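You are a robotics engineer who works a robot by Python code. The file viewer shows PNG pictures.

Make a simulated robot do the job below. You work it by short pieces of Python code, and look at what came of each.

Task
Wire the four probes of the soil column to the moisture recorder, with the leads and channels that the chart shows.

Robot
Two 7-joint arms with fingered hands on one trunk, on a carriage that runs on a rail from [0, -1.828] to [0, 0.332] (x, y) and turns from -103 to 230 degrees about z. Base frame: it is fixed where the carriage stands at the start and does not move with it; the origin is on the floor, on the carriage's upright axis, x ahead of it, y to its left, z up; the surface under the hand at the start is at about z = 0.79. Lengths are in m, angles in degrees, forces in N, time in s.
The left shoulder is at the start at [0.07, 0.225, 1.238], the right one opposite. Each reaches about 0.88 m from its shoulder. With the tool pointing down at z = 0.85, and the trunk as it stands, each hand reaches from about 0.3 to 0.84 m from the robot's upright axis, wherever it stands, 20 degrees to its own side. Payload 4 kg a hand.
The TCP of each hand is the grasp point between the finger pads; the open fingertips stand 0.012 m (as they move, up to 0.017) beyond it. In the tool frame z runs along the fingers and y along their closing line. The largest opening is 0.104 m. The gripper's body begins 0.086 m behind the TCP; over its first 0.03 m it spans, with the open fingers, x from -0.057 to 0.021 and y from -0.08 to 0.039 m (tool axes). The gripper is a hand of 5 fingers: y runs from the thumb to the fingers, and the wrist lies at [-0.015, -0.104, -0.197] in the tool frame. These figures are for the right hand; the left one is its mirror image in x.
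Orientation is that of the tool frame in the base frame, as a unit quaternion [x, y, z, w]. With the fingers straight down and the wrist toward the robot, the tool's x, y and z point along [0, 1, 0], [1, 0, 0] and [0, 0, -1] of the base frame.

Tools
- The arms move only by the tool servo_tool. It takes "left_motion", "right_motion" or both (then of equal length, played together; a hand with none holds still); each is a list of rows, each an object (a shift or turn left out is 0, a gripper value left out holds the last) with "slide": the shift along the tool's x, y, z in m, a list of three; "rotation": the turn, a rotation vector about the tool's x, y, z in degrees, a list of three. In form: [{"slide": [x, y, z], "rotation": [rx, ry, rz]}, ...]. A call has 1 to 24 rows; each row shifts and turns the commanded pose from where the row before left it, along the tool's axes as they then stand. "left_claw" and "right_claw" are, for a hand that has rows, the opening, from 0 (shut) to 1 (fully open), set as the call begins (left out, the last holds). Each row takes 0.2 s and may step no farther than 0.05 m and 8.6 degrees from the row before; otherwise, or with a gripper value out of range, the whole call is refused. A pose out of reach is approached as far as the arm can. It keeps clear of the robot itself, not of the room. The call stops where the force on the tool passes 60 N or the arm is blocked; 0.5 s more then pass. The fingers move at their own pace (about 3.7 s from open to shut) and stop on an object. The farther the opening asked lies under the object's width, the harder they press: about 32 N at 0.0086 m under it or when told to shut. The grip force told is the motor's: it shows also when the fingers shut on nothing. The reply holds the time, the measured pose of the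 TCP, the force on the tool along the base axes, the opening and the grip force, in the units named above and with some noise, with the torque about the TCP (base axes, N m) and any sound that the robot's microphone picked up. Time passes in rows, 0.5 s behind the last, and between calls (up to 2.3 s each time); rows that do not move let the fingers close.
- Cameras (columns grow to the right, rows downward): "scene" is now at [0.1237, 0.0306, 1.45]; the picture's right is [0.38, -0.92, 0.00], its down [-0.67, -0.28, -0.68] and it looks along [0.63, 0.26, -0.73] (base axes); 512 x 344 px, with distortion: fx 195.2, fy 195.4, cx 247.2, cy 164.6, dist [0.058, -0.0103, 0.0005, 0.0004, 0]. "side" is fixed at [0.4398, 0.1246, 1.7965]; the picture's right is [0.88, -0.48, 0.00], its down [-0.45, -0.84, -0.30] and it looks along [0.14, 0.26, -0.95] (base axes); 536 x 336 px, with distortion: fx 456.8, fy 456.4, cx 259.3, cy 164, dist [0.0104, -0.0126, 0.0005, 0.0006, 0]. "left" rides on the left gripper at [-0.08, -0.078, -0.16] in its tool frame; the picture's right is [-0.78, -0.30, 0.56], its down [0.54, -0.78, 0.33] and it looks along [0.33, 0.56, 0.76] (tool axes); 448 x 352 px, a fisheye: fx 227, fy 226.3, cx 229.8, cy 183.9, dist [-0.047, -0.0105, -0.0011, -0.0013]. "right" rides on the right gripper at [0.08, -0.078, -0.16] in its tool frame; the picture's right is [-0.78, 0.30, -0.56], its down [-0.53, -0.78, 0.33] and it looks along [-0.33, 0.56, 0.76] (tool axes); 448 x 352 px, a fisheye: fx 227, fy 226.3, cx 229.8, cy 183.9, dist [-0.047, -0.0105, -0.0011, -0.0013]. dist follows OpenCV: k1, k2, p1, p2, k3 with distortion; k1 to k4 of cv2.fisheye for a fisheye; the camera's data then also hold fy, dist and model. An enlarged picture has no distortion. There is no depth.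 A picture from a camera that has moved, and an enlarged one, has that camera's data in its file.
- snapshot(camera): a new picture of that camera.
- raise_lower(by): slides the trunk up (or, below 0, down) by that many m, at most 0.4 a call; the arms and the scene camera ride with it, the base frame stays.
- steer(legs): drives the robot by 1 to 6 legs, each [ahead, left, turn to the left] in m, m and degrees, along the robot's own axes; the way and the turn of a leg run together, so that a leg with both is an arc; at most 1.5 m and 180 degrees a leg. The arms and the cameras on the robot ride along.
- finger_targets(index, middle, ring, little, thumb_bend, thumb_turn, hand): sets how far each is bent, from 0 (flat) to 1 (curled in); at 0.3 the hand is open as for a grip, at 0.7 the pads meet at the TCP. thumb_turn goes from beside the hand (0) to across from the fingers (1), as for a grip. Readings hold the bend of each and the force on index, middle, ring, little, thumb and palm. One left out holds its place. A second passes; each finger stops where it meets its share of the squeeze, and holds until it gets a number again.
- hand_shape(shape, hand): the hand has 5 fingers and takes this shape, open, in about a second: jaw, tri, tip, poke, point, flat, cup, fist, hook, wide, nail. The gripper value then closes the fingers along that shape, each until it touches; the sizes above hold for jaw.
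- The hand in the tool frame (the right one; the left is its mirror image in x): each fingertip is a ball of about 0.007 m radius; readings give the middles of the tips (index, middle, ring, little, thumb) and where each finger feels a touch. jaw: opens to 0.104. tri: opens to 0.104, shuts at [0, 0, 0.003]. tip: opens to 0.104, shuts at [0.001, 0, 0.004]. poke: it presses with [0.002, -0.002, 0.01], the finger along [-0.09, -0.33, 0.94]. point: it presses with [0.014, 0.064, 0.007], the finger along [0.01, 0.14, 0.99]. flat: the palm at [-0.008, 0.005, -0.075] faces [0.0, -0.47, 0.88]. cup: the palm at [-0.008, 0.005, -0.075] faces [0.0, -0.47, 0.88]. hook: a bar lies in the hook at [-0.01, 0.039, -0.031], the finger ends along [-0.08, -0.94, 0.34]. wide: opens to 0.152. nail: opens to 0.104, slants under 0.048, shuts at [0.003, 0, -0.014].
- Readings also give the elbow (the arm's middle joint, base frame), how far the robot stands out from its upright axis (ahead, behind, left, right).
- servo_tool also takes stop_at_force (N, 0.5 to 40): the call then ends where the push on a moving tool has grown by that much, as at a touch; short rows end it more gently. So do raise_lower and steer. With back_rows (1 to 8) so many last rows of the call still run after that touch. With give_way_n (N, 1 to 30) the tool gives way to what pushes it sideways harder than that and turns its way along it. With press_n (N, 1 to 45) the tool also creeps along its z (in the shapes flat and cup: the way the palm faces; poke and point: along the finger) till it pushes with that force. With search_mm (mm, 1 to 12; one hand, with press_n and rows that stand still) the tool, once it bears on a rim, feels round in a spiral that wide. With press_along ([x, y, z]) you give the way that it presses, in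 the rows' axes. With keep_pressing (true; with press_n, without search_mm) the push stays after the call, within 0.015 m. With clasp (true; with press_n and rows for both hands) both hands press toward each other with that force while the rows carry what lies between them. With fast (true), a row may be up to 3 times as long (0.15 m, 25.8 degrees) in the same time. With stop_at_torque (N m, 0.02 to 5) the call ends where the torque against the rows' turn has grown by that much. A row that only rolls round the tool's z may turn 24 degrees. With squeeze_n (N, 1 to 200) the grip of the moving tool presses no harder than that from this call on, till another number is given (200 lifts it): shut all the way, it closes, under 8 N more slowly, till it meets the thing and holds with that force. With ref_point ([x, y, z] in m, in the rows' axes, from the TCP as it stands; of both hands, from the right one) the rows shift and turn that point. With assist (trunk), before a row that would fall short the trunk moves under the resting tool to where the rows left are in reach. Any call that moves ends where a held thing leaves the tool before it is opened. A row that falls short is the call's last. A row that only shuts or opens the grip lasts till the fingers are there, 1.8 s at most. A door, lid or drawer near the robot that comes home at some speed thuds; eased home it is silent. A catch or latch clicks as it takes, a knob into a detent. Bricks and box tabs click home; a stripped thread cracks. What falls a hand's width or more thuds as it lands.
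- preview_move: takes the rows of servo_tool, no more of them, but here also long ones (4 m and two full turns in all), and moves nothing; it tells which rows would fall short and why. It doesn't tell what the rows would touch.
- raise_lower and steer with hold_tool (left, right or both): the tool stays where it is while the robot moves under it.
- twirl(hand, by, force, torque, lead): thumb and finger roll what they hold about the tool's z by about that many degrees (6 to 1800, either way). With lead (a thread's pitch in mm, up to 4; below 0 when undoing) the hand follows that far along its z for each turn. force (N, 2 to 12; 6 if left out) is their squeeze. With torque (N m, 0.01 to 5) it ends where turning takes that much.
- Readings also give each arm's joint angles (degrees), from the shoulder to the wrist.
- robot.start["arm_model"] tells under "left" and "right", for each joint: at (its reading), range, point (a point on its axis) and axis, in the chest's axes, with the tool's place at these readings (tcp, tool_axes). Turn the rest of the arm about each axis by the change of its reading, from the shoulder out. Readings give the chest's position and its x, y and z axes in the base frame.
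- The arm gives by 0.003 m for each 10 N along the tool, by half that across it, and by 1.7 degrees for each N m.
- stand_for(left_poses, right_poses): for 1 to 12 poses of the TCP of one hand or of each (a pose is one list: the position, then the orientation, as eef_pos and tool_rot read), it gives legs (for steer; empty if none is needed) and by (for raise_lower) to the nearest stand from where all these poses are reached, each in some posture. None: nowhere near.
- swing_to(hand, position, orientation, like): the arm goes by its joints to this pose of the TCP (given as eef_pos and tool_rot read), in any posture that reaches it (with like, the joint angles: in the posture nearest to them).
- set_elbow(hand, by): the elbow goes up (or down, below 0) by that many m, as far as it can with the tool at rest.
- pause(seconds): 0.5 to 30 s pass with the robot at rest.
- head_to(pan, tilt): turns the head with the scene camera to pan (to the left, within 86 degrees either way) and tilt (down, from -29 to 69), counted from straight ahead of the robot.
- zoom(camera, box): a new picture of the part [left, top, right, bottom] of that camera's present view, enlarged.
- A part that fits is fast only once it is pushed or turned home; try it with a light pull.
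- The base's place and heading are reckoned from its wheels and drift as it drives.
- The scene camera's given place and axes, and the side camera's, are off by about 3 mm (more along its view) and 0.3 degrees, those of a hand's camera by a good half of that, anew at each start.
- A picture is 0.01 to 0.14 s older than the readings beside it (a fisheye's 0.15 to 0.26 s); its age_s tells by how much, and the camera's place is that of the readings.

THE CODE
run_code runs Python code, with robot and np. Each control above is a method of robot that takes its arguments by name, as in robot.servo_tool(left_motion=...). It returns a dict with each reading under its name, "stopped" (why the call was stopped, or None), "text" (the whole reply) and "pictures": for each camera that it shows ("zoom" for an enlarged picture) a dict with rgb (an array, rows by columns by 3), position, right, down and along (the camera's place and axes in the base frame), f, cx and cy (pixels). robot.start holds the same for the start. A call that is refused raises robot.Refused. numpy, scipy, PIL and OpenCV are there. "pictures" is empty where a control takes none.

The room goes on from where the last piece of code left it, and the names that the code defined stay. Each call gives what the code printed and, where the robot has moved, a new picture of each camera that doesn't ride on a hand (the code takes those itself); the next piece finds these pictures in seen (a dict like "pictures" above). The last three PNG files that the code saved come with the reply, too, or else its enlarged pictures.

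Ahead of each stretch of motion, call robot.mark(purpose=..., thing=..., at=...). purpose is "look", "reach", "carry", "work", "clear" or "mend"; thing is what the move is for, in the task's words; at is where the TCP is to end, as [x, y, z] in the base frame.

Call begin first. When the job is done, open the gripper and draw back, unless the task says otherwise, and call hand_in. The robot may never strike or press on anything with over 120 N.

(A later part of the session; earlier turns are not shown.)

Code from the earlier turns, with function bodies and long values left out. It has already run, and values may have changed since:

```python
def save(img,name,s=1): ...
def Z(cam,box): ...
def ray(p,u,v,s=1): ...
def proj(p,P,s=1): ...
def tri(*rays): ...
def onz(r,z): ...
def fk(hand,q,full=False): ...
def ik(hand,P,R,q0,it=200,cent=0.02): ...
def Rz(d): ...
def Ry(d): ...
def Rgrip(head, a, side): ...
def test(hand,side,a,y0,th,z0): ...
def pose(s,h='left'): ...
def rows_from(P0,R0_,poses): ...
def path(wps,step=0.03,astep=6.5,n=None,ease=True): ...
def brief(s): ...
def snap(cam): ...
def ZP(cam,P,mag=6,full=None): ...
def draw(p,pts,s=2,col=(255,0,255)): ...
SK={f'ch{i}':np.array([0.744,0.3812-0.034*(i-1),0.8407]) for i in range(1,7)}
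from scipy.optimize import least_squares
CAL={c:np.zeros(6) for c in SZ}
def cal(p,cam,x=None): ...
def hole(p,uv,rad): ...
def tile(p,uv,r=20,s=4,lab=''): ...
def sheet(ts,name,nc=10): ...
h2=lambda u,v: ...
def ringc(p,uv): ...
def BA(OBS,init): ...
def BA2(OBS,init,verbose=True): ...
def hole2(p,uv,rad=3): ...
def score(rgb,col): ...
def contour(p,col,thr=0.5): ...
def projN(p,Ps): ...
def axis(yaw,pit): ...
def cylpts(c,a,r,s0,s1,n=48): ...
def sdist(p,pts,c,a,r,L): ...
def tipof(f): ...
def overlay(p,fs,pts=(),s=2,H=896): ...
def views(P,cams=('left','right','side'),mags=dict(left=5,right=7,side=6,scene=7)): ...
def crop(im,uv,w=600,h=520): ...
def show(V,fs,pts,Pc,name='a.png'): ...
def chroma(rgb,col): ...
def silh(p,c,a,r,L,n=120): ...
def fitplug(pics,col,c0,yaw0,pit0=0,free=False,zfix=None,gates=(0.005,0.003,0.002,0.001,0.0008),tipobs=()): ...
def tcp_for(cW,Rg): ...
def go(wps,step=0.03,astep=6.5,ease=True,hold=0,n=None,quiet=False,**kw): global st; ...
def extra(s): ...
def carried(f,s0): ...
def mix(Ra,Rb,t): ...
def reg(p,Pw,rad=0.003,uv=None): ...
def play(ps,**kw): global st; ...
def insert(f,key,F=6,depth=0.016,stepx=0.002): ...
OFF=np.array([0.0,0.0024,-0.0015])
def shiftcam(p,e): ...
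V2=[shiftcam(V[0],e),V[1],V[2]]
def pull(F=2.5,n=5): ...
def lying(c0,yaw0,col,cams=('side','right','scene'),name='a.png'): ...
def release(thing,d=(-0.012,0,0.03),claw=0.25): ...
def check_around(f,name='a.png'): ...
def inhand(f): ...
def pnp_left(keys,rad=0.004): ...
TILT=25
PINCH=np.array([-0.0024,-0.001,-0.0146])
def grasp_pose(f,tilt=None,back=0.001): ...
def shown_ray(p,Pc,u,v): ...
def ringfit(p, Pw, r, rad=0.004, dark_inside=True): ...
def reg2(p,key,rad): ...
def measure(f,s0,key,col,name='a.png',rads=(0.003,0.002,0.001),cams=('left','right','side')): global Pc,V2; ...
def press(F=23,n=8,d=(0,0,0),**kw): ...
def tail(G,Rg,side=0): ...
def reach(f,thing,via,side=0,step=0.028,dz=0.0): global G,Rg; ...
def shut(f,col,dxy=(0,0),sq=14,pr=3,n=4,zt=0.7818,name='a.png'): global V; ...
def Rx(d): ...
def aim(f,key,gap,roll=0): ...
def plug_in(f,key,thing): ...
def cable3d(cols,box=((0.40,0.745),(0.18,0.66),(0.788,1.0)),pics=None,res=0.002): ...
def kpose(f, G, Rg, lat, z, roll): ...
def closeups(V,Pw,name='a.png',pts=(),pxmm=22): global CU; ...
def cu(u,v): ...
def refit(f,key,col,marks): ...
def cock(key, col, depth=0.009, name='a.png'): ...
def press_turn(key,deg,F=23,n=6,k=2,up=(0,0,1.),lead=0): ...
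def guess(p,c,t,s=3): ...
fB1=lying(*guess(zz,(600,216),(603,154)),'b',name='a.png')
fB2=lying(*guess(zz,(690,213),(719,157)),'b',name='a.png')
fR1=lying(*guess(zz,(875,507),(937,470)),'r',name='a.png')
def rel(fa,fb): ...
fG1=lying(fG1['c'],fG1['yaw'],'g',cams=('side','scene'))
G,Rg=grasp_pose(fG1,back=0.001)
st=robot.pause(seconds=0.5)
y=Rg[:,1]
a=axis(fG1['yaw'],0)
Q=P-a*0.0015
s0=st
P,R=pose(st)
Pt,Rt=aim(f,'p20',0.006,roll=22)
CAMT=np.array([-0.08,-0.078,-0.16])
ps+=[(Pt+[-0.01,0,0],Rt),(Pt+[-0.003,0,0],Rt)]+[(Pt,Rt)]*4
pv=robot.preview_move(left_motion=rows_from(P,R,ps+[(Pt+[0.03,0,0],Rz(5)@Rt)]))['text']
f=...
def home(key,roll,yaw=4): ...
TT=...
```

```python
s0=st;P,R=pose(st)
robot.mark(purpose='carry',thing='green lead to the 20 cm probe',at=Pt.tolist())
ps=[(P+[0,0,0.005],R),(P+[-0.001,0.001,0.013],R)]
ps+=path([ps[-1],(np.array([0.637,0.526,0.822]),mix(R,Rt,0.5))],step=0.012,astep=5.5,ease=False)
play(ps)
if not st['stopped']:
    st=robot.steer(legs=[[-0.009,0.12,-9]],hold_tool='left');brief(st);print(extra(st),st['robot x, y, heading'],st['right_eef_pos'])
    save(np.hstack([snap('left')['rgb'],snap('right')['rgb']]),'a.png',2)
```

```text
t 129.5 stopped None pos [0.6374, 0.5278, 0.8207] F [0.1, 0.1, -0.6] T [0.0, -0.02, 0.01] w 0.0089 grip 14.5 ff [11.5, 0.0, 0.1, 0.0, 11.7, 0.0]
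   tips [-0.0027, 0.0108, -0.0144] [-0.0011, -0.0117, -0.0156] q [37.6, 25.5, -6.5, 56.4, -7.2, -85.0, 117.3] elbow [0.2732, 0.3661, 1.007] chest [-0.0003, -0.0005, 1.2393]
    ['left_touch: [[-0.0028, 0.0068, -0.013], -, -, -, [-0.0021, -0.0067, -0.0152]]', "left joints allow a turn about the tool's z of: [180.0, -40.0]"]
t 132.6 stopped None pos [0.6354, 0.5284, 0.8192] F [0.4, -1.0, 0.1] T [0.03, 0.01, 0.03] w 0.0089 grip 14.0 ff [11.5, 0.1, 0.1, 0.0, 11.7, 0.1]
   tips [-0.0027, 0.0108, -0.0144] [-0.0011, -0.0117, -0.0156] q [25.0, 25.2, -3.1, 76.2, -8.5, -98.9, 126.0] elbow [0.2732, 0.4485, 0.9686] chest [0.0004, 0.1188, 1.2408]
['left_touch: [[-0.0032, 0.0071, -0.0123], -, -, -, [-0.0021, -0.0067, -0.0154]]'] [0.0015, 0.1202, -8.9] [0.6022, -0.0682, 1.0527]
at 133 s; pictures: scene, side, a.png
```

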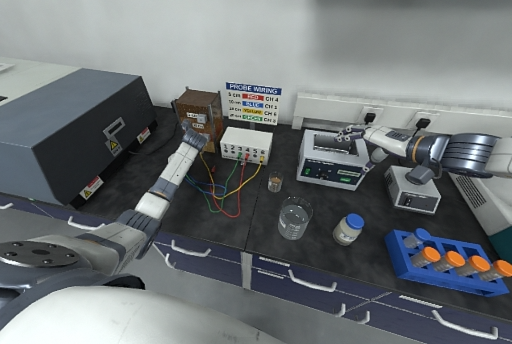

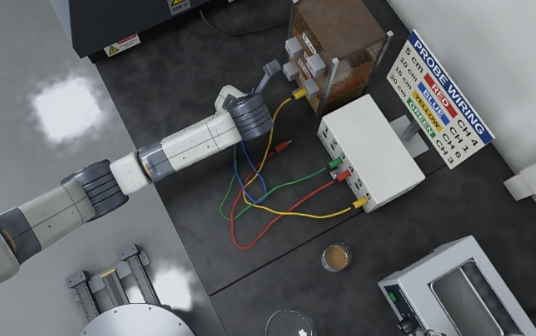

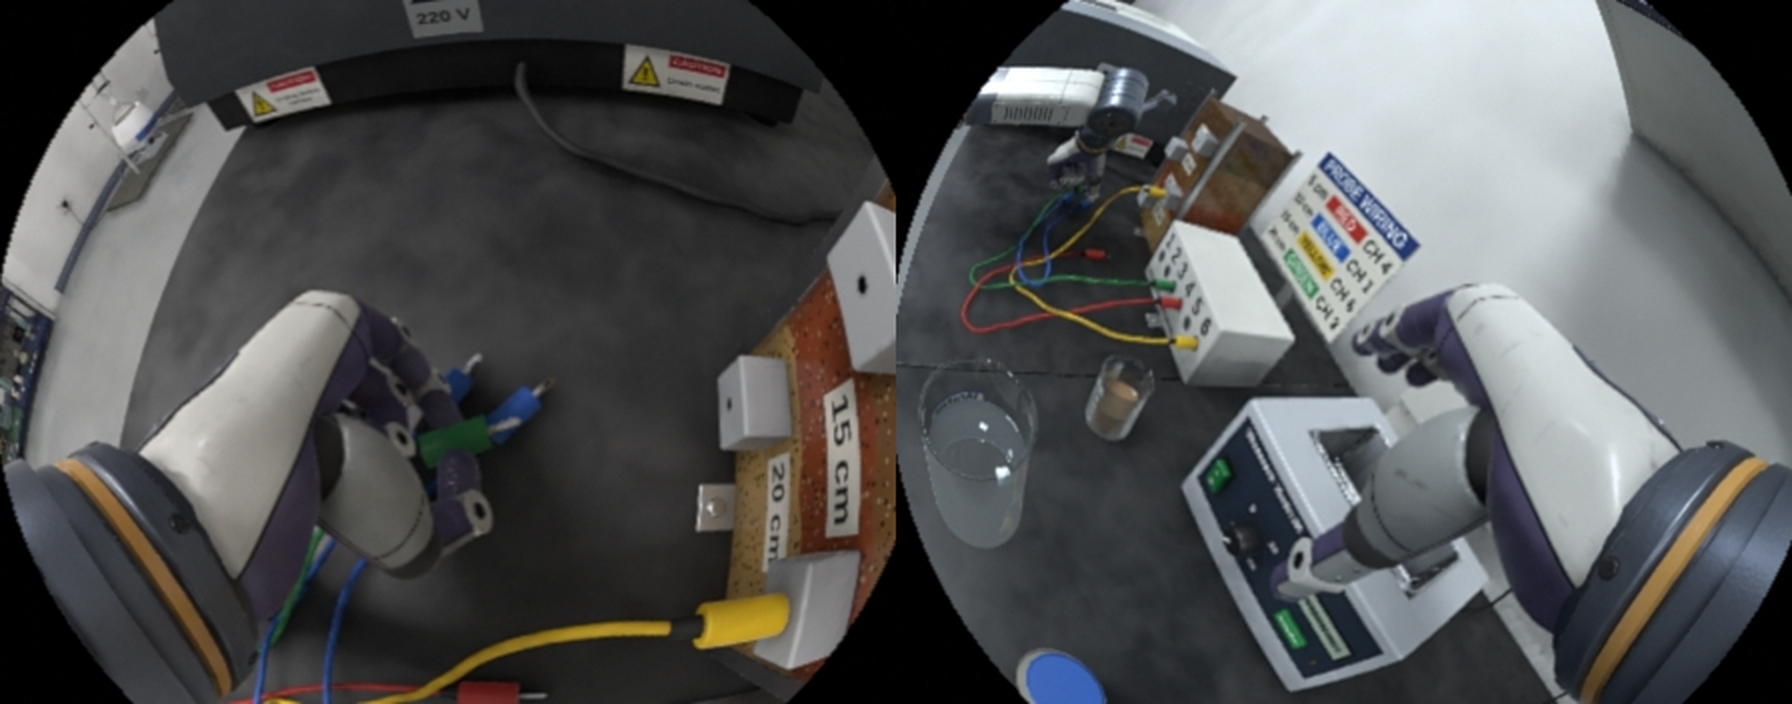

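```python
ob=[];ts=[]
for cam,keys in (('scene',['ch1','ch2','ch5','p5']),('right',['ch1','ch2','ch5','p5','p10','p20']),('left',['p10','p20'])):
    full=snap(cam)
    for k in keys:
        p=ZP(cam,SK[k],7,full);q=cal(p,cam);e,sc=ringfit(q,SK[k],0.009 if k[0]=='c' else 0.002,0.006);d=(SK[k]-q['position'])@q['along']
        uv=hole2(p,proj(q,SK[k])+e*p['f']/d,2);ob.append((cam,k,p,uv));ts.append(tile(p,uv,lab=cam+k));print(cam,k,((uv-proj(q,SK[k]))*d/p['f']*1e3).round(2),round(sc,2))
sheet(ts,'a.png',6)
```

```text
scene ch1 [ 0.34 -0.41] 0.97
scene ch2 [ 0.16 -0.29] 0.96
scene ch5 [ 0.39 -0.25] 0.97
scene p5 [ 0.33 -0.2 ] 0.98
right ch1 [1.25 2.04] 0.95
right ch2 [1.17 2.04] 0.94
right ch5 [0.84 1.96] 0.93
right p5 [1.66 2.6 ] 0.96
right p10 [1.78 2.12] 0.97
right p20 [1.66 2.05] 0.96
left p10 [-0.03  3.86] 0.7
left p20 [-0.33  3.58] 0.87
at 133 s; pictures: a.png
```

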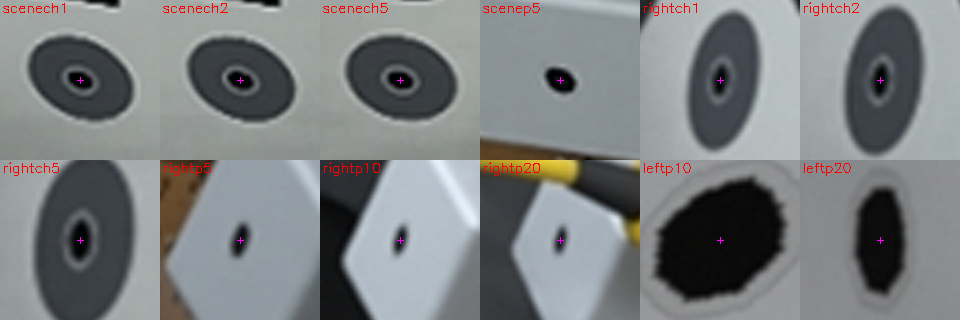

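```python
for cam in ('scene','right'):
    x0=CAL[cam];o=[t for t in ob if t[0]==cam]
    res=lambda x:np.r_[np.concatenate([(proj(cal(p,cam,x),SK[k])-uv)/p['f']*((SK[k]-p['position'])@p['along'])/2e-4 for c,k,p,uv in o]),(x-x0)/np.array([.002,.002,.002,.003,.003,.003])]
    CAL[cam]=least_squares(res,x0,x_scale=1e-3).x
CAL['left']=CAL['left']-np.array([-0.0005,0.0025,0,0,0,0])
P,R=pose(st)
robot.mark(purpose='carry',thing='green lead to the 20 cm probe',at=Pt.tolist())
Pt2=Pt+[0,-0.001,0]
ps=path([(P,R),(Pt2+[-0.02,-0.002,0.001],Rt)],step=0.012,astep=5.0,ease=False)
ps+=[(Pt2+[-0.01,0,0],Rt),(Pt2+[-0.003,0,0],Rt)]+[(Pt2,Rt)]*4;print(len(ps),max((p+r@CAMT)[0] for p,r in ps))
pv=robot.preview_move(left_motion=rows_from(P,R,ps+[(Pt+[0.03,0,0],Rz(5)@Rt)]))['text'];print(pv)
if pv.startswith('every'):
    play(ps)
    if not st['stopped']:
        f=measure(f,s0,'p20','g',rads=(0.004,0.002,0));inhand(f);closeups(V2,SK['p20']-[0.008,0,0],'b.png',pts=[tipof(f),SK['p20']])
save(Z('side',[190,35,350,195])['rgb'],'c.png',3)
```

```text
12 0.7212646596105523
every row is in reach
left fingertips at the last pose, as now bent (base frame): [[0.738, 0.563, 0.838], [0.709, 0.561, 0.876], [0.692, 0.555, 0.876], [0.68, 0.553, 0.876], [0.739, 0.543, 0.848]]
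t 135.0 stopped None pos [0.7135, 0.5485, 0.8275] F [-0.4, 0.2, 0.6] T [0.02, 0.0, -0.02] w 0.0089 grip 14.2 ff [11.5, 0.0, 0.0, 0.0, 11.7, 0.0]
   tips [-0.0027, 0.0108, -0.0144] [-0.0011, -0.0117, -0.0156] q [32.9, 30.0, 0.2, 61.5, 8.7, -77.8, 100.6] elbow [0.3057, 0.4714, 1.0088] chest [0.0003, 0.1196, 1.2406]
    ['left_touch: [[-0.0036, 0.0066, -0.0128], -, -, -, [-0.0019, -0.0069, -0.0148]]', "left joints allow a turn about the tool's z of: [80.0, -50.0]"]
reg mm [0.89 0.14] 0.76
reg mm [-0.56 -1.21] 0.85
{'c': array([0.7108, 0.5552, 0.8385]), 'yaw': 1.59, 'pit': 1.61, 'r': 6.87, 'L': 27.6, 'n': [86, 45, 9], 'rms': 0.151} tip-hole mm [-7.95  0.82  1.13]
plug - pinch mm [ 1.9 -0.4 -1. ]
at 135 s; pictures: scene, side, a.png, b.png, c.png
```

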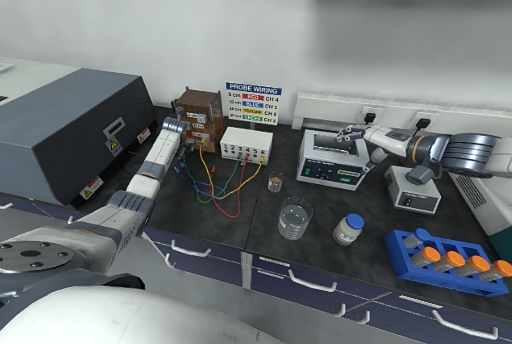

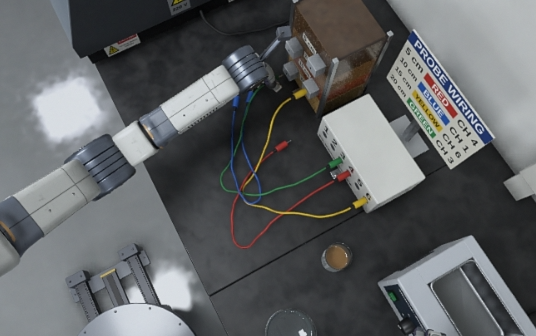

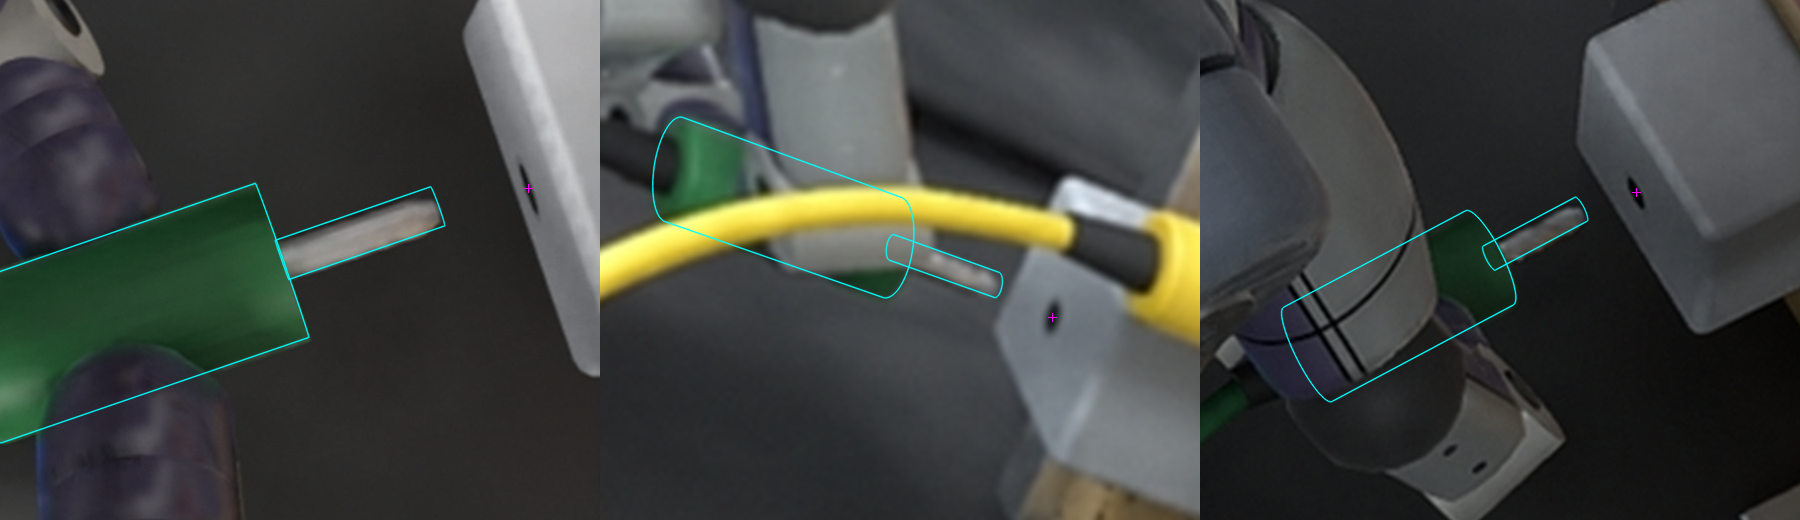

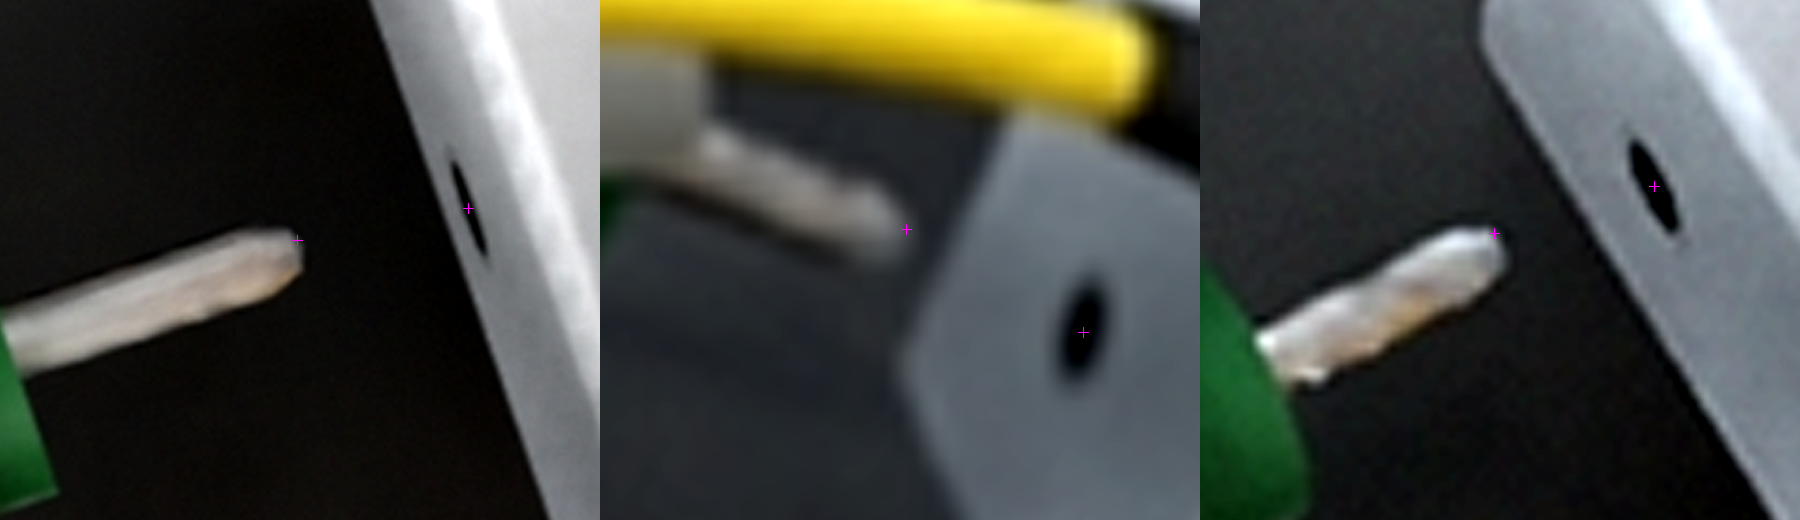

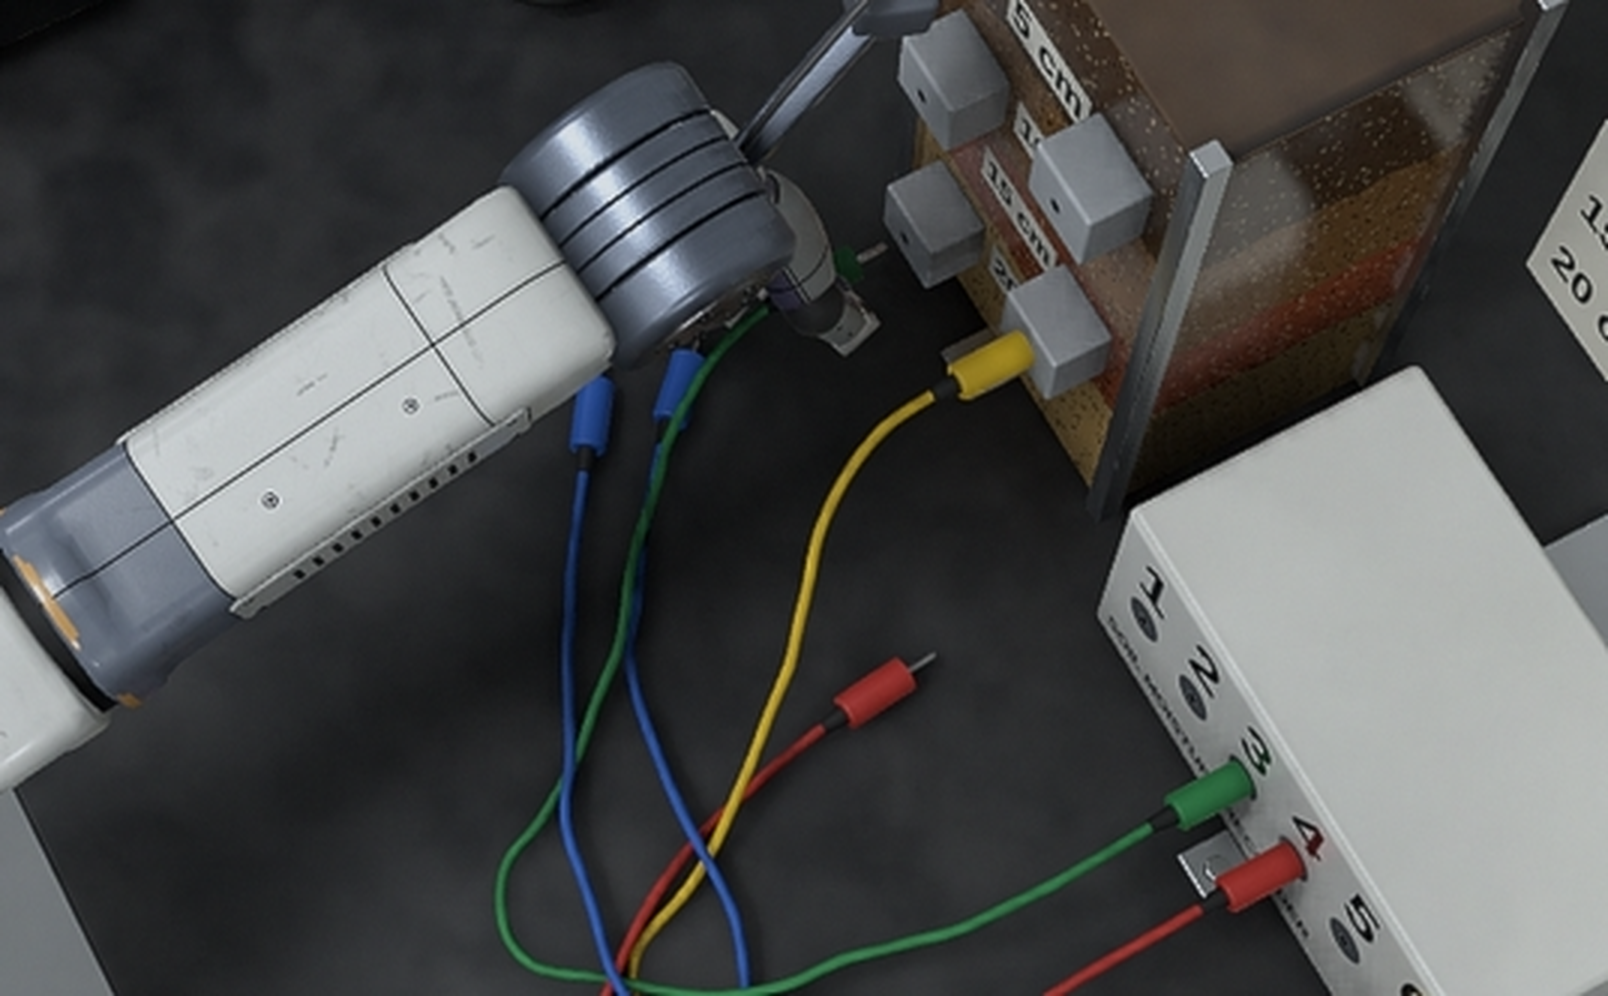

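```python
f=refit(f,'p20','g',[(302,250),(908,234),(1503,244)])
def plug_in(f,key,thing):
    robot.mark(purpose='work',thing=thing,at=aim(f,key,-0.014)[0].tolist())
    s0=st;gap=(SK[key]-tipof(f))[0];x0=pose(st)[0][0]
    insert(f,key,F=4,depth=0.0045,stepx=0.0017)
    dep=pose(st)[0][0]-x0-gap;print('depth mm',dep*1e3)
    if st['stopped'] and dep<0.002:return False
    P,R=pose(st);play([(P+[0.0007*(i+1),0,0],R) for i in range(3)],left_claw=0,squeeze_n=32)
    dep=pose(st)[0][0]-x0-gap;print('depth mm',dep*1e3)
    if st['left_finger_force']<20 or dep<0.003:return False
    ok=press_turn(key,4,23,9,4,lead=1);print('depth mm',(pose(st)[0][0]-x0-gap)*1e3)
    return ok
s0=st;ok=plug_in(f,'p20','green plug into the 20 cm probe');print(ok)
if ok:pull(3,6)
Pc=SK['p20']-[0.015,0,0];V=views(Pc);show(V,[],[SK['p20']],Pc)
save(Z('right',[60,30,160,150])['rgb'],'b.png',3)
zz=cal(Z('side',[190,35,350,225]),'side');save(zz['rgb'],'c.png',3)
```

```text
tip-hole (marks) [-7.93  0.26  1.14] [np.float64(0.09), np.float64(0.15), np.float64(0.17)]
{'c': array([0.7108, 0.5552, 0.8385]), 'yaw': 0.63, 'pit': 1.71, 'r': 6.87, 'L': 27.6, 'n': [86, 45, 10], 'rms': 0.163} [-7.94  0.3   1.16]
plug - pinch mm [ 1.9 -0.5 -1.1]
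t 136.4 stopped None pos [0.7251, 0.5482, 0.8281] F [-2.1, -0.8, 0.3] T [0.0, -0.05, -0.01] w 0.0089 grip 14.2 ff [11.8, 0.1, 0.1, 0.0, 12.3, 0.1]
   tips [-0.0027, 0.0108, -0.0144] [-0.0011, -0.0117, -0.0156] q [37.1, 29.6, -0.9, 55.8, 8.5, -77.1, 98.8] elbow [0.3182, 0.471, 1.0201] chest [-0.0002, 0.1195, 1.2406]
    ['left_touch: [[-0.0026, 0.0067, -0.0132], -, -, -, [-0.0019, -0.007, -0.0142]]', "left joints allow a turn about the tool's z of: [80.0, -40.0]"]
depth mm 3.662664182880193
t 137.2 stopped None pos [0.7266, 0.5478, 0.8267] F [-4.1, -1.7, -0.4] T [0.01, -0.01, 0.01] w 0.008 grip 32.2 ff [27.5, 0.0, 0.0, 0.0, 28.0, 0.0]
   tips [-0.0027, 0.0108, -0.0144] [-0.0023, -0.0108, -0.0154] q [37.4, 29.5, -1.0, 55.3, 8.4, -77.0, 98.8] elbow [0.3218, 0.4655, 1.0157] chest [-0.0002, 0.1201, 1.2396]
    ['left_touch: [[-0.0031, 0.0067, -0.0109], -, -, -, [-0.0043, -0.0071, -0.0131]]', "left joints allow a turn about the tool's z of: [80.0, -30.0]"]
depth mm 5.16266418288025
t 139.2 stopped None pos [0.7396, 0.5463, 0.8277] F [-19.8, -2.4, 0.6] T [0.01, -0.21, 0.14] w 0.0077 grip 32.0 ff [29.4, 0.0, 0.0, 0.0, 29.9, 0.0]
   tips [-0.0027, 0.0108, -0.0144] [0.0006, -0.0115, -0.0158] q [42.2, 27.8, -2.2, 48.1, 5.1, -75.8, 102.5] elbow [0.3403, 0.4556, 1.0302] chest [-0.0034, 0.1198, 1.2408]
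    ['left_touch: [[-0.0032, 0.0075, -0.0129], -, -, -, [-0.0009, -0.0057, -0.0139]]', "left joints allow a turn about the tool's z of: [80.0, -20.0]", 'heard: snap']
   moved mm [13.  -1.5  1. ]
depth mm 18.162664182880263
True
t 140.6 stopped None pos [0.7342, 0.5454, 0.8277] F [4.5, 0.5, -1.6] T [-0.03, 0.05, -0.09] w 0.0068 grip 32.0 ff [29.7, 0.0, 0.1, 0.0, 28.6, 0.0]
   tips [-0.0027, 0.0108, -0.0144] [-0.0023, -0.0114, -0.0154] q [40.0, 28.2, -1.5, 52.0, 5.7, -77.1, 102.4] elbow [0.3352, 0.4557, 1.0225] chest [0.0022, 0.12, 1.2403]
    ['left_touch: [[-0.0028, 0.0071, -0.0132], -, -, -, [-0.0028, -0.0067, -0.0139]]', "left joints allow a turn about the tool's z of: [80.0, -30.0]"]
   moved mm [-5.4 -0.9  0. ]
at 141 s; pictures: scene, side, a.png, b.png, c.png
```

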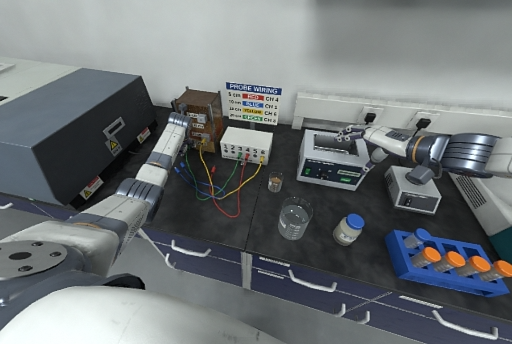

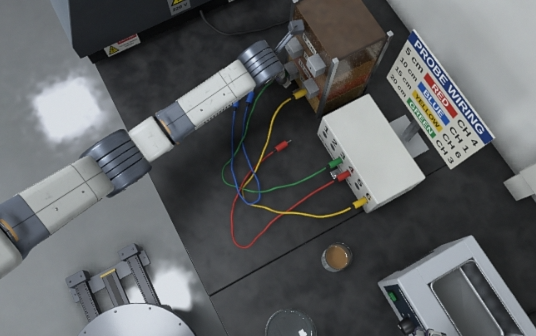

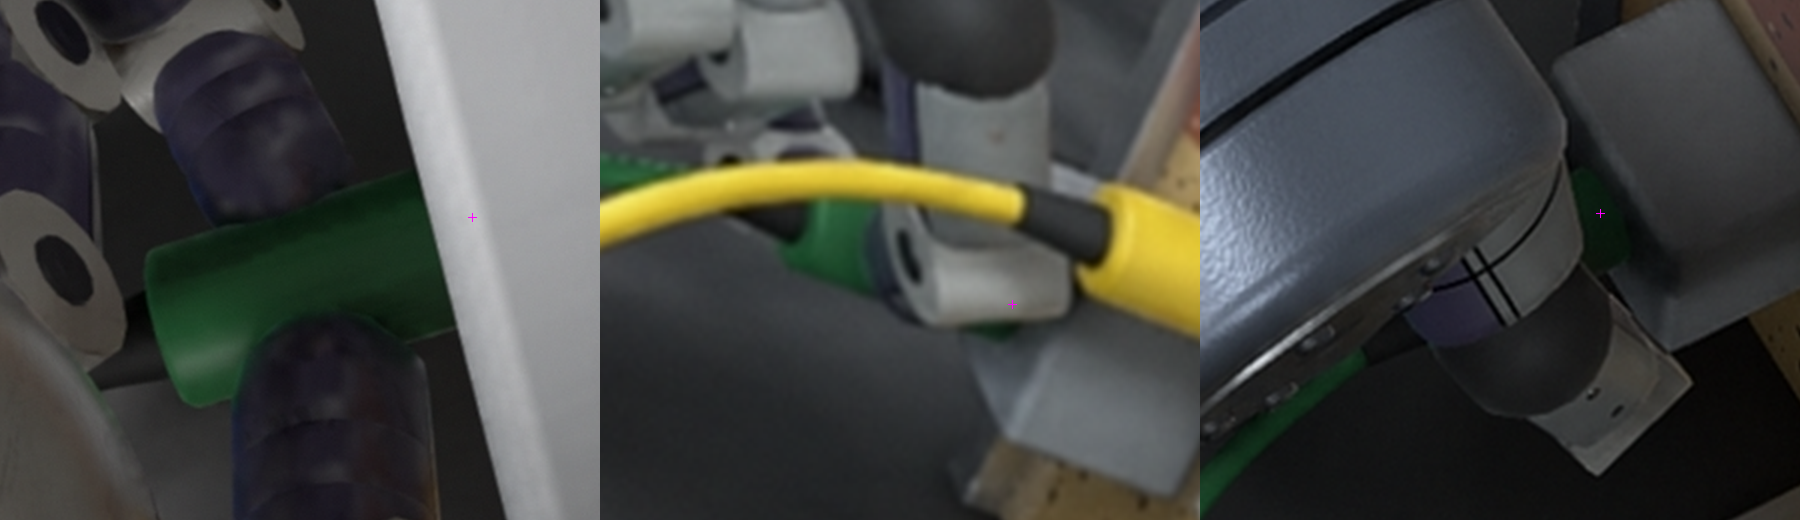

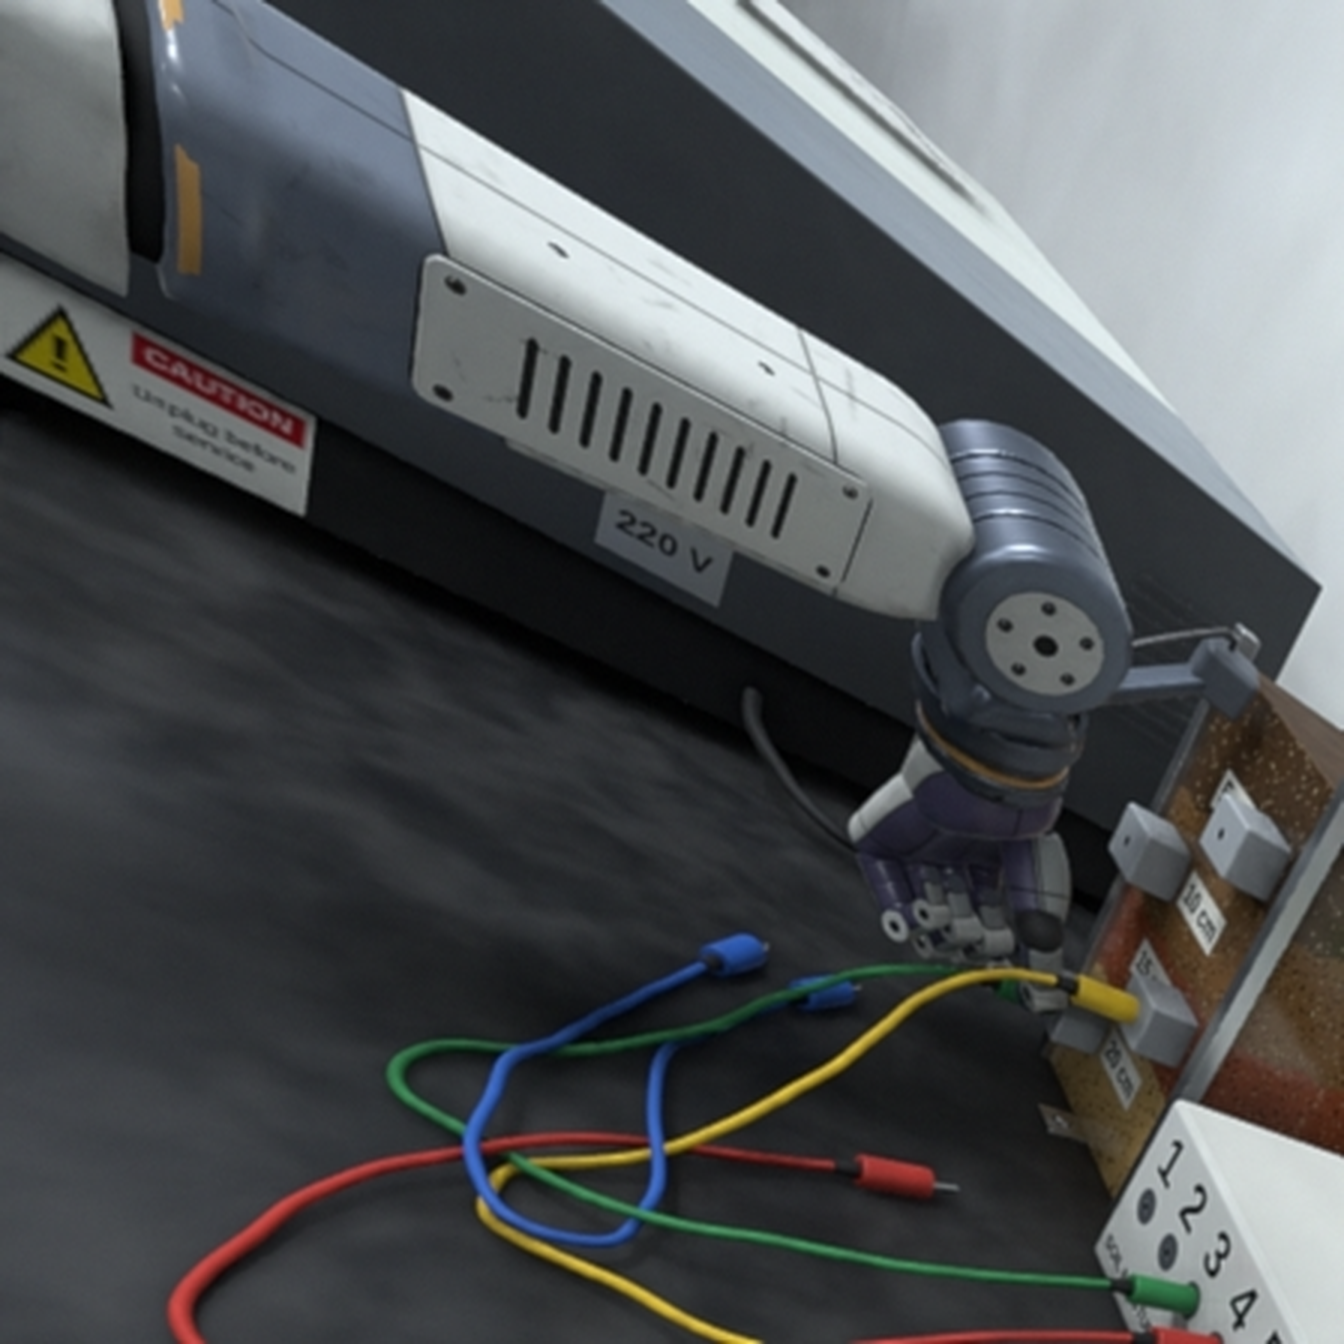

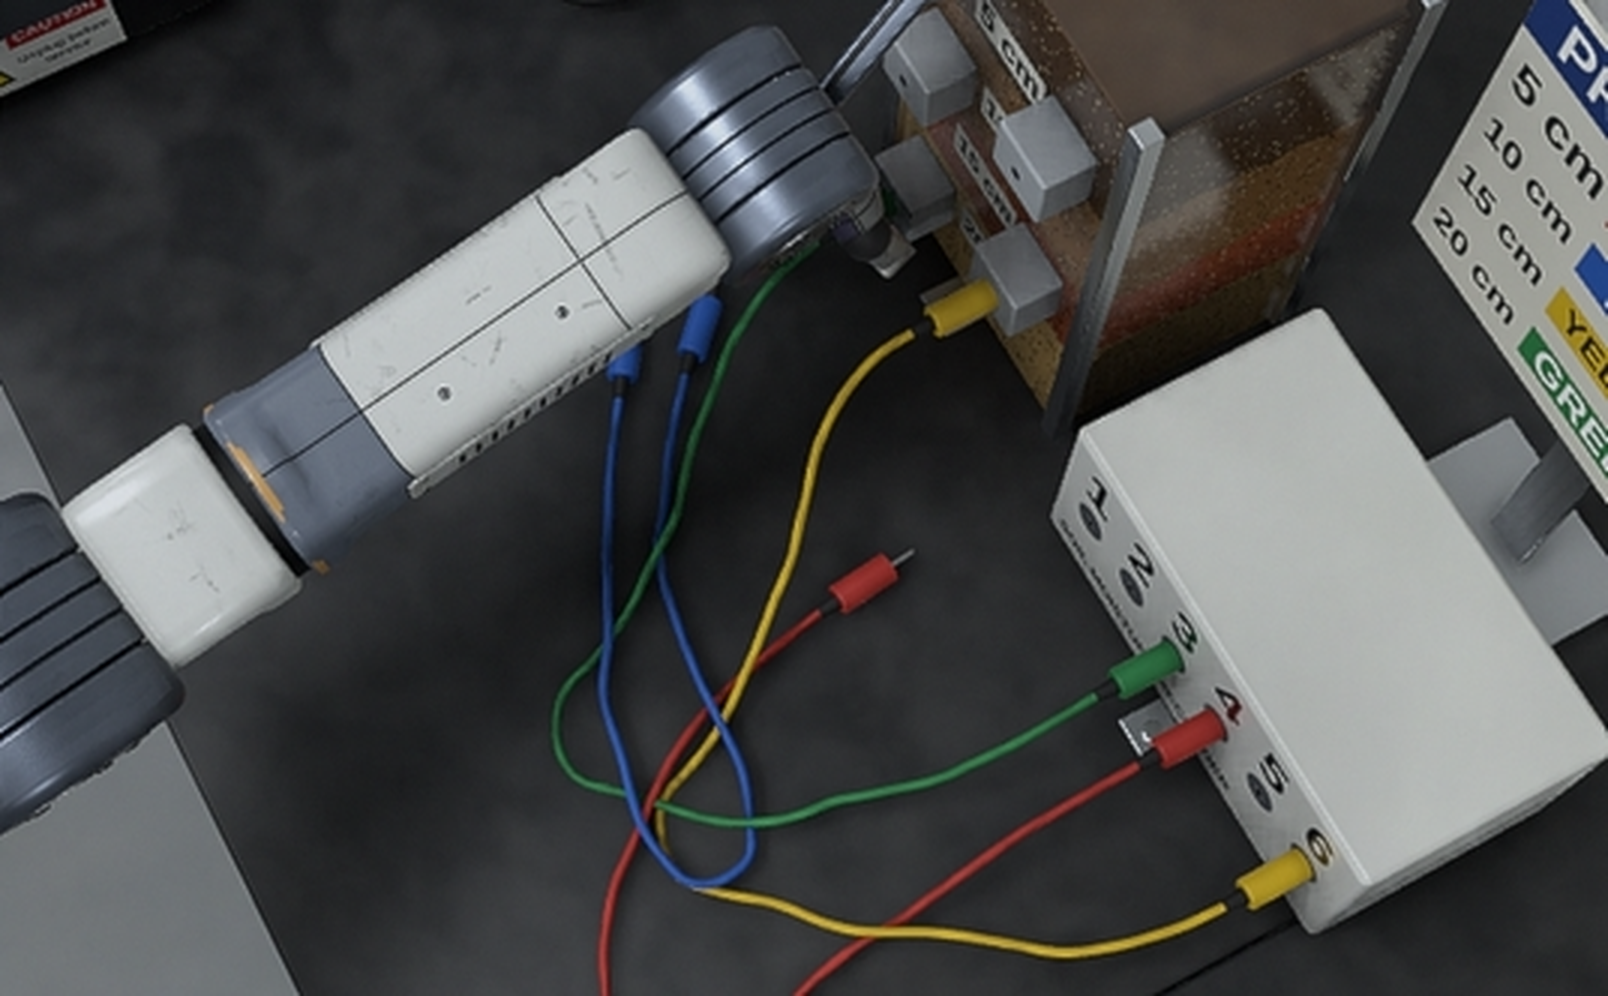

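```python
fB1=lying(*guess(zz,(625,347),(633,290)),'b',name='a.png');fB2=lying(*guess(zz,(699,330),(716,275)),'b',name='b.png')
print(rel(fB1,fB2))
C3,pics=cable3d('gy',pics=[cal(Z('side',[190,60,350,225]),'side'),cal(Z('scene',[165,120,250,215]),'scene'),cal(Z('right',[40,70,150,170]),'right')])
def trace(col,m,sel=(0,1,2),ax=0,vals=np.arange(0.52,0.74,0.02)):
    g,v=C3[col];Y=g[v[list(sel)].all(0)];Y=Y[m(Y)]
    for x in vals:
        k=np.abs(Y[:,ax]-x)<0.003
        if k.any():print(col,np.median(Y[k],0),Y[k].std(0).round(3),k.sum())
trace('g',lambda Y:Y[:,1]>0.42,(0,2));trace('y',lambda Y:Y[:,1]>0.37)
save(pics[1]['rgb'],'c.png',3)
```

```text
{'c': array([0.6169, 0.565 , 0.7948]), 'yaw': 54.85, 'pit': 0.0, 'r': 6.87, 'L': 27.6, 'n': [48, 33, 107], 'rms': 0.171}
{'c': array([0.6517, 0.5587, 0.7948]), 'yaw': 45.88, 'pit': -0.0, 'r': 6.87, 'L': 27.6, 'n': [101, 29, 107], 'rms': 0.149}
(array([ 15. , -32.1]), -9)
g [0.52  0.434 0.794] [0.002 0.001 0.001] 11
g [0.578 0.465 0.803] [0.    0.001 0.002] 6
g [0.64  0.52  0.824] [0.002 0.002 0.003] 18
g [0.66  0.536 0.83 ] [0.002 0.002 0.003] 20
g [0.678 0.544 0.835] [0.    0.001 0.002] 4
y [0.54  0.372 0.794] [0.002 0.002 0.003] 31
y [0.56  0.38  0.798] [0.002 0.002 0.003] 41
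y [0.58  0.392 0.806] [0.002 0.002 0.004] 50
y [0.6   0.408 0.818] [0.002 0.002 0.004] 63
y [0.62  0.422 0.834] [0.002 0.002 0.005] 69
y [0.64  0.442 0.854] [0.002 0.002 0.005] 74
y [0.66 0.46 0.87] [0.002 0.002 0.005] 58
y [0.68  0.47  0.882] [0.002 0.002 0.003] 45
y [0.7   0.474 0.888] [0.002 0.002 0.003] 36
y [0.72  0.47  0.896] [0.002 0.005 0.006] 198
at 141 s; pictures: a.png, b.png, c.png
```

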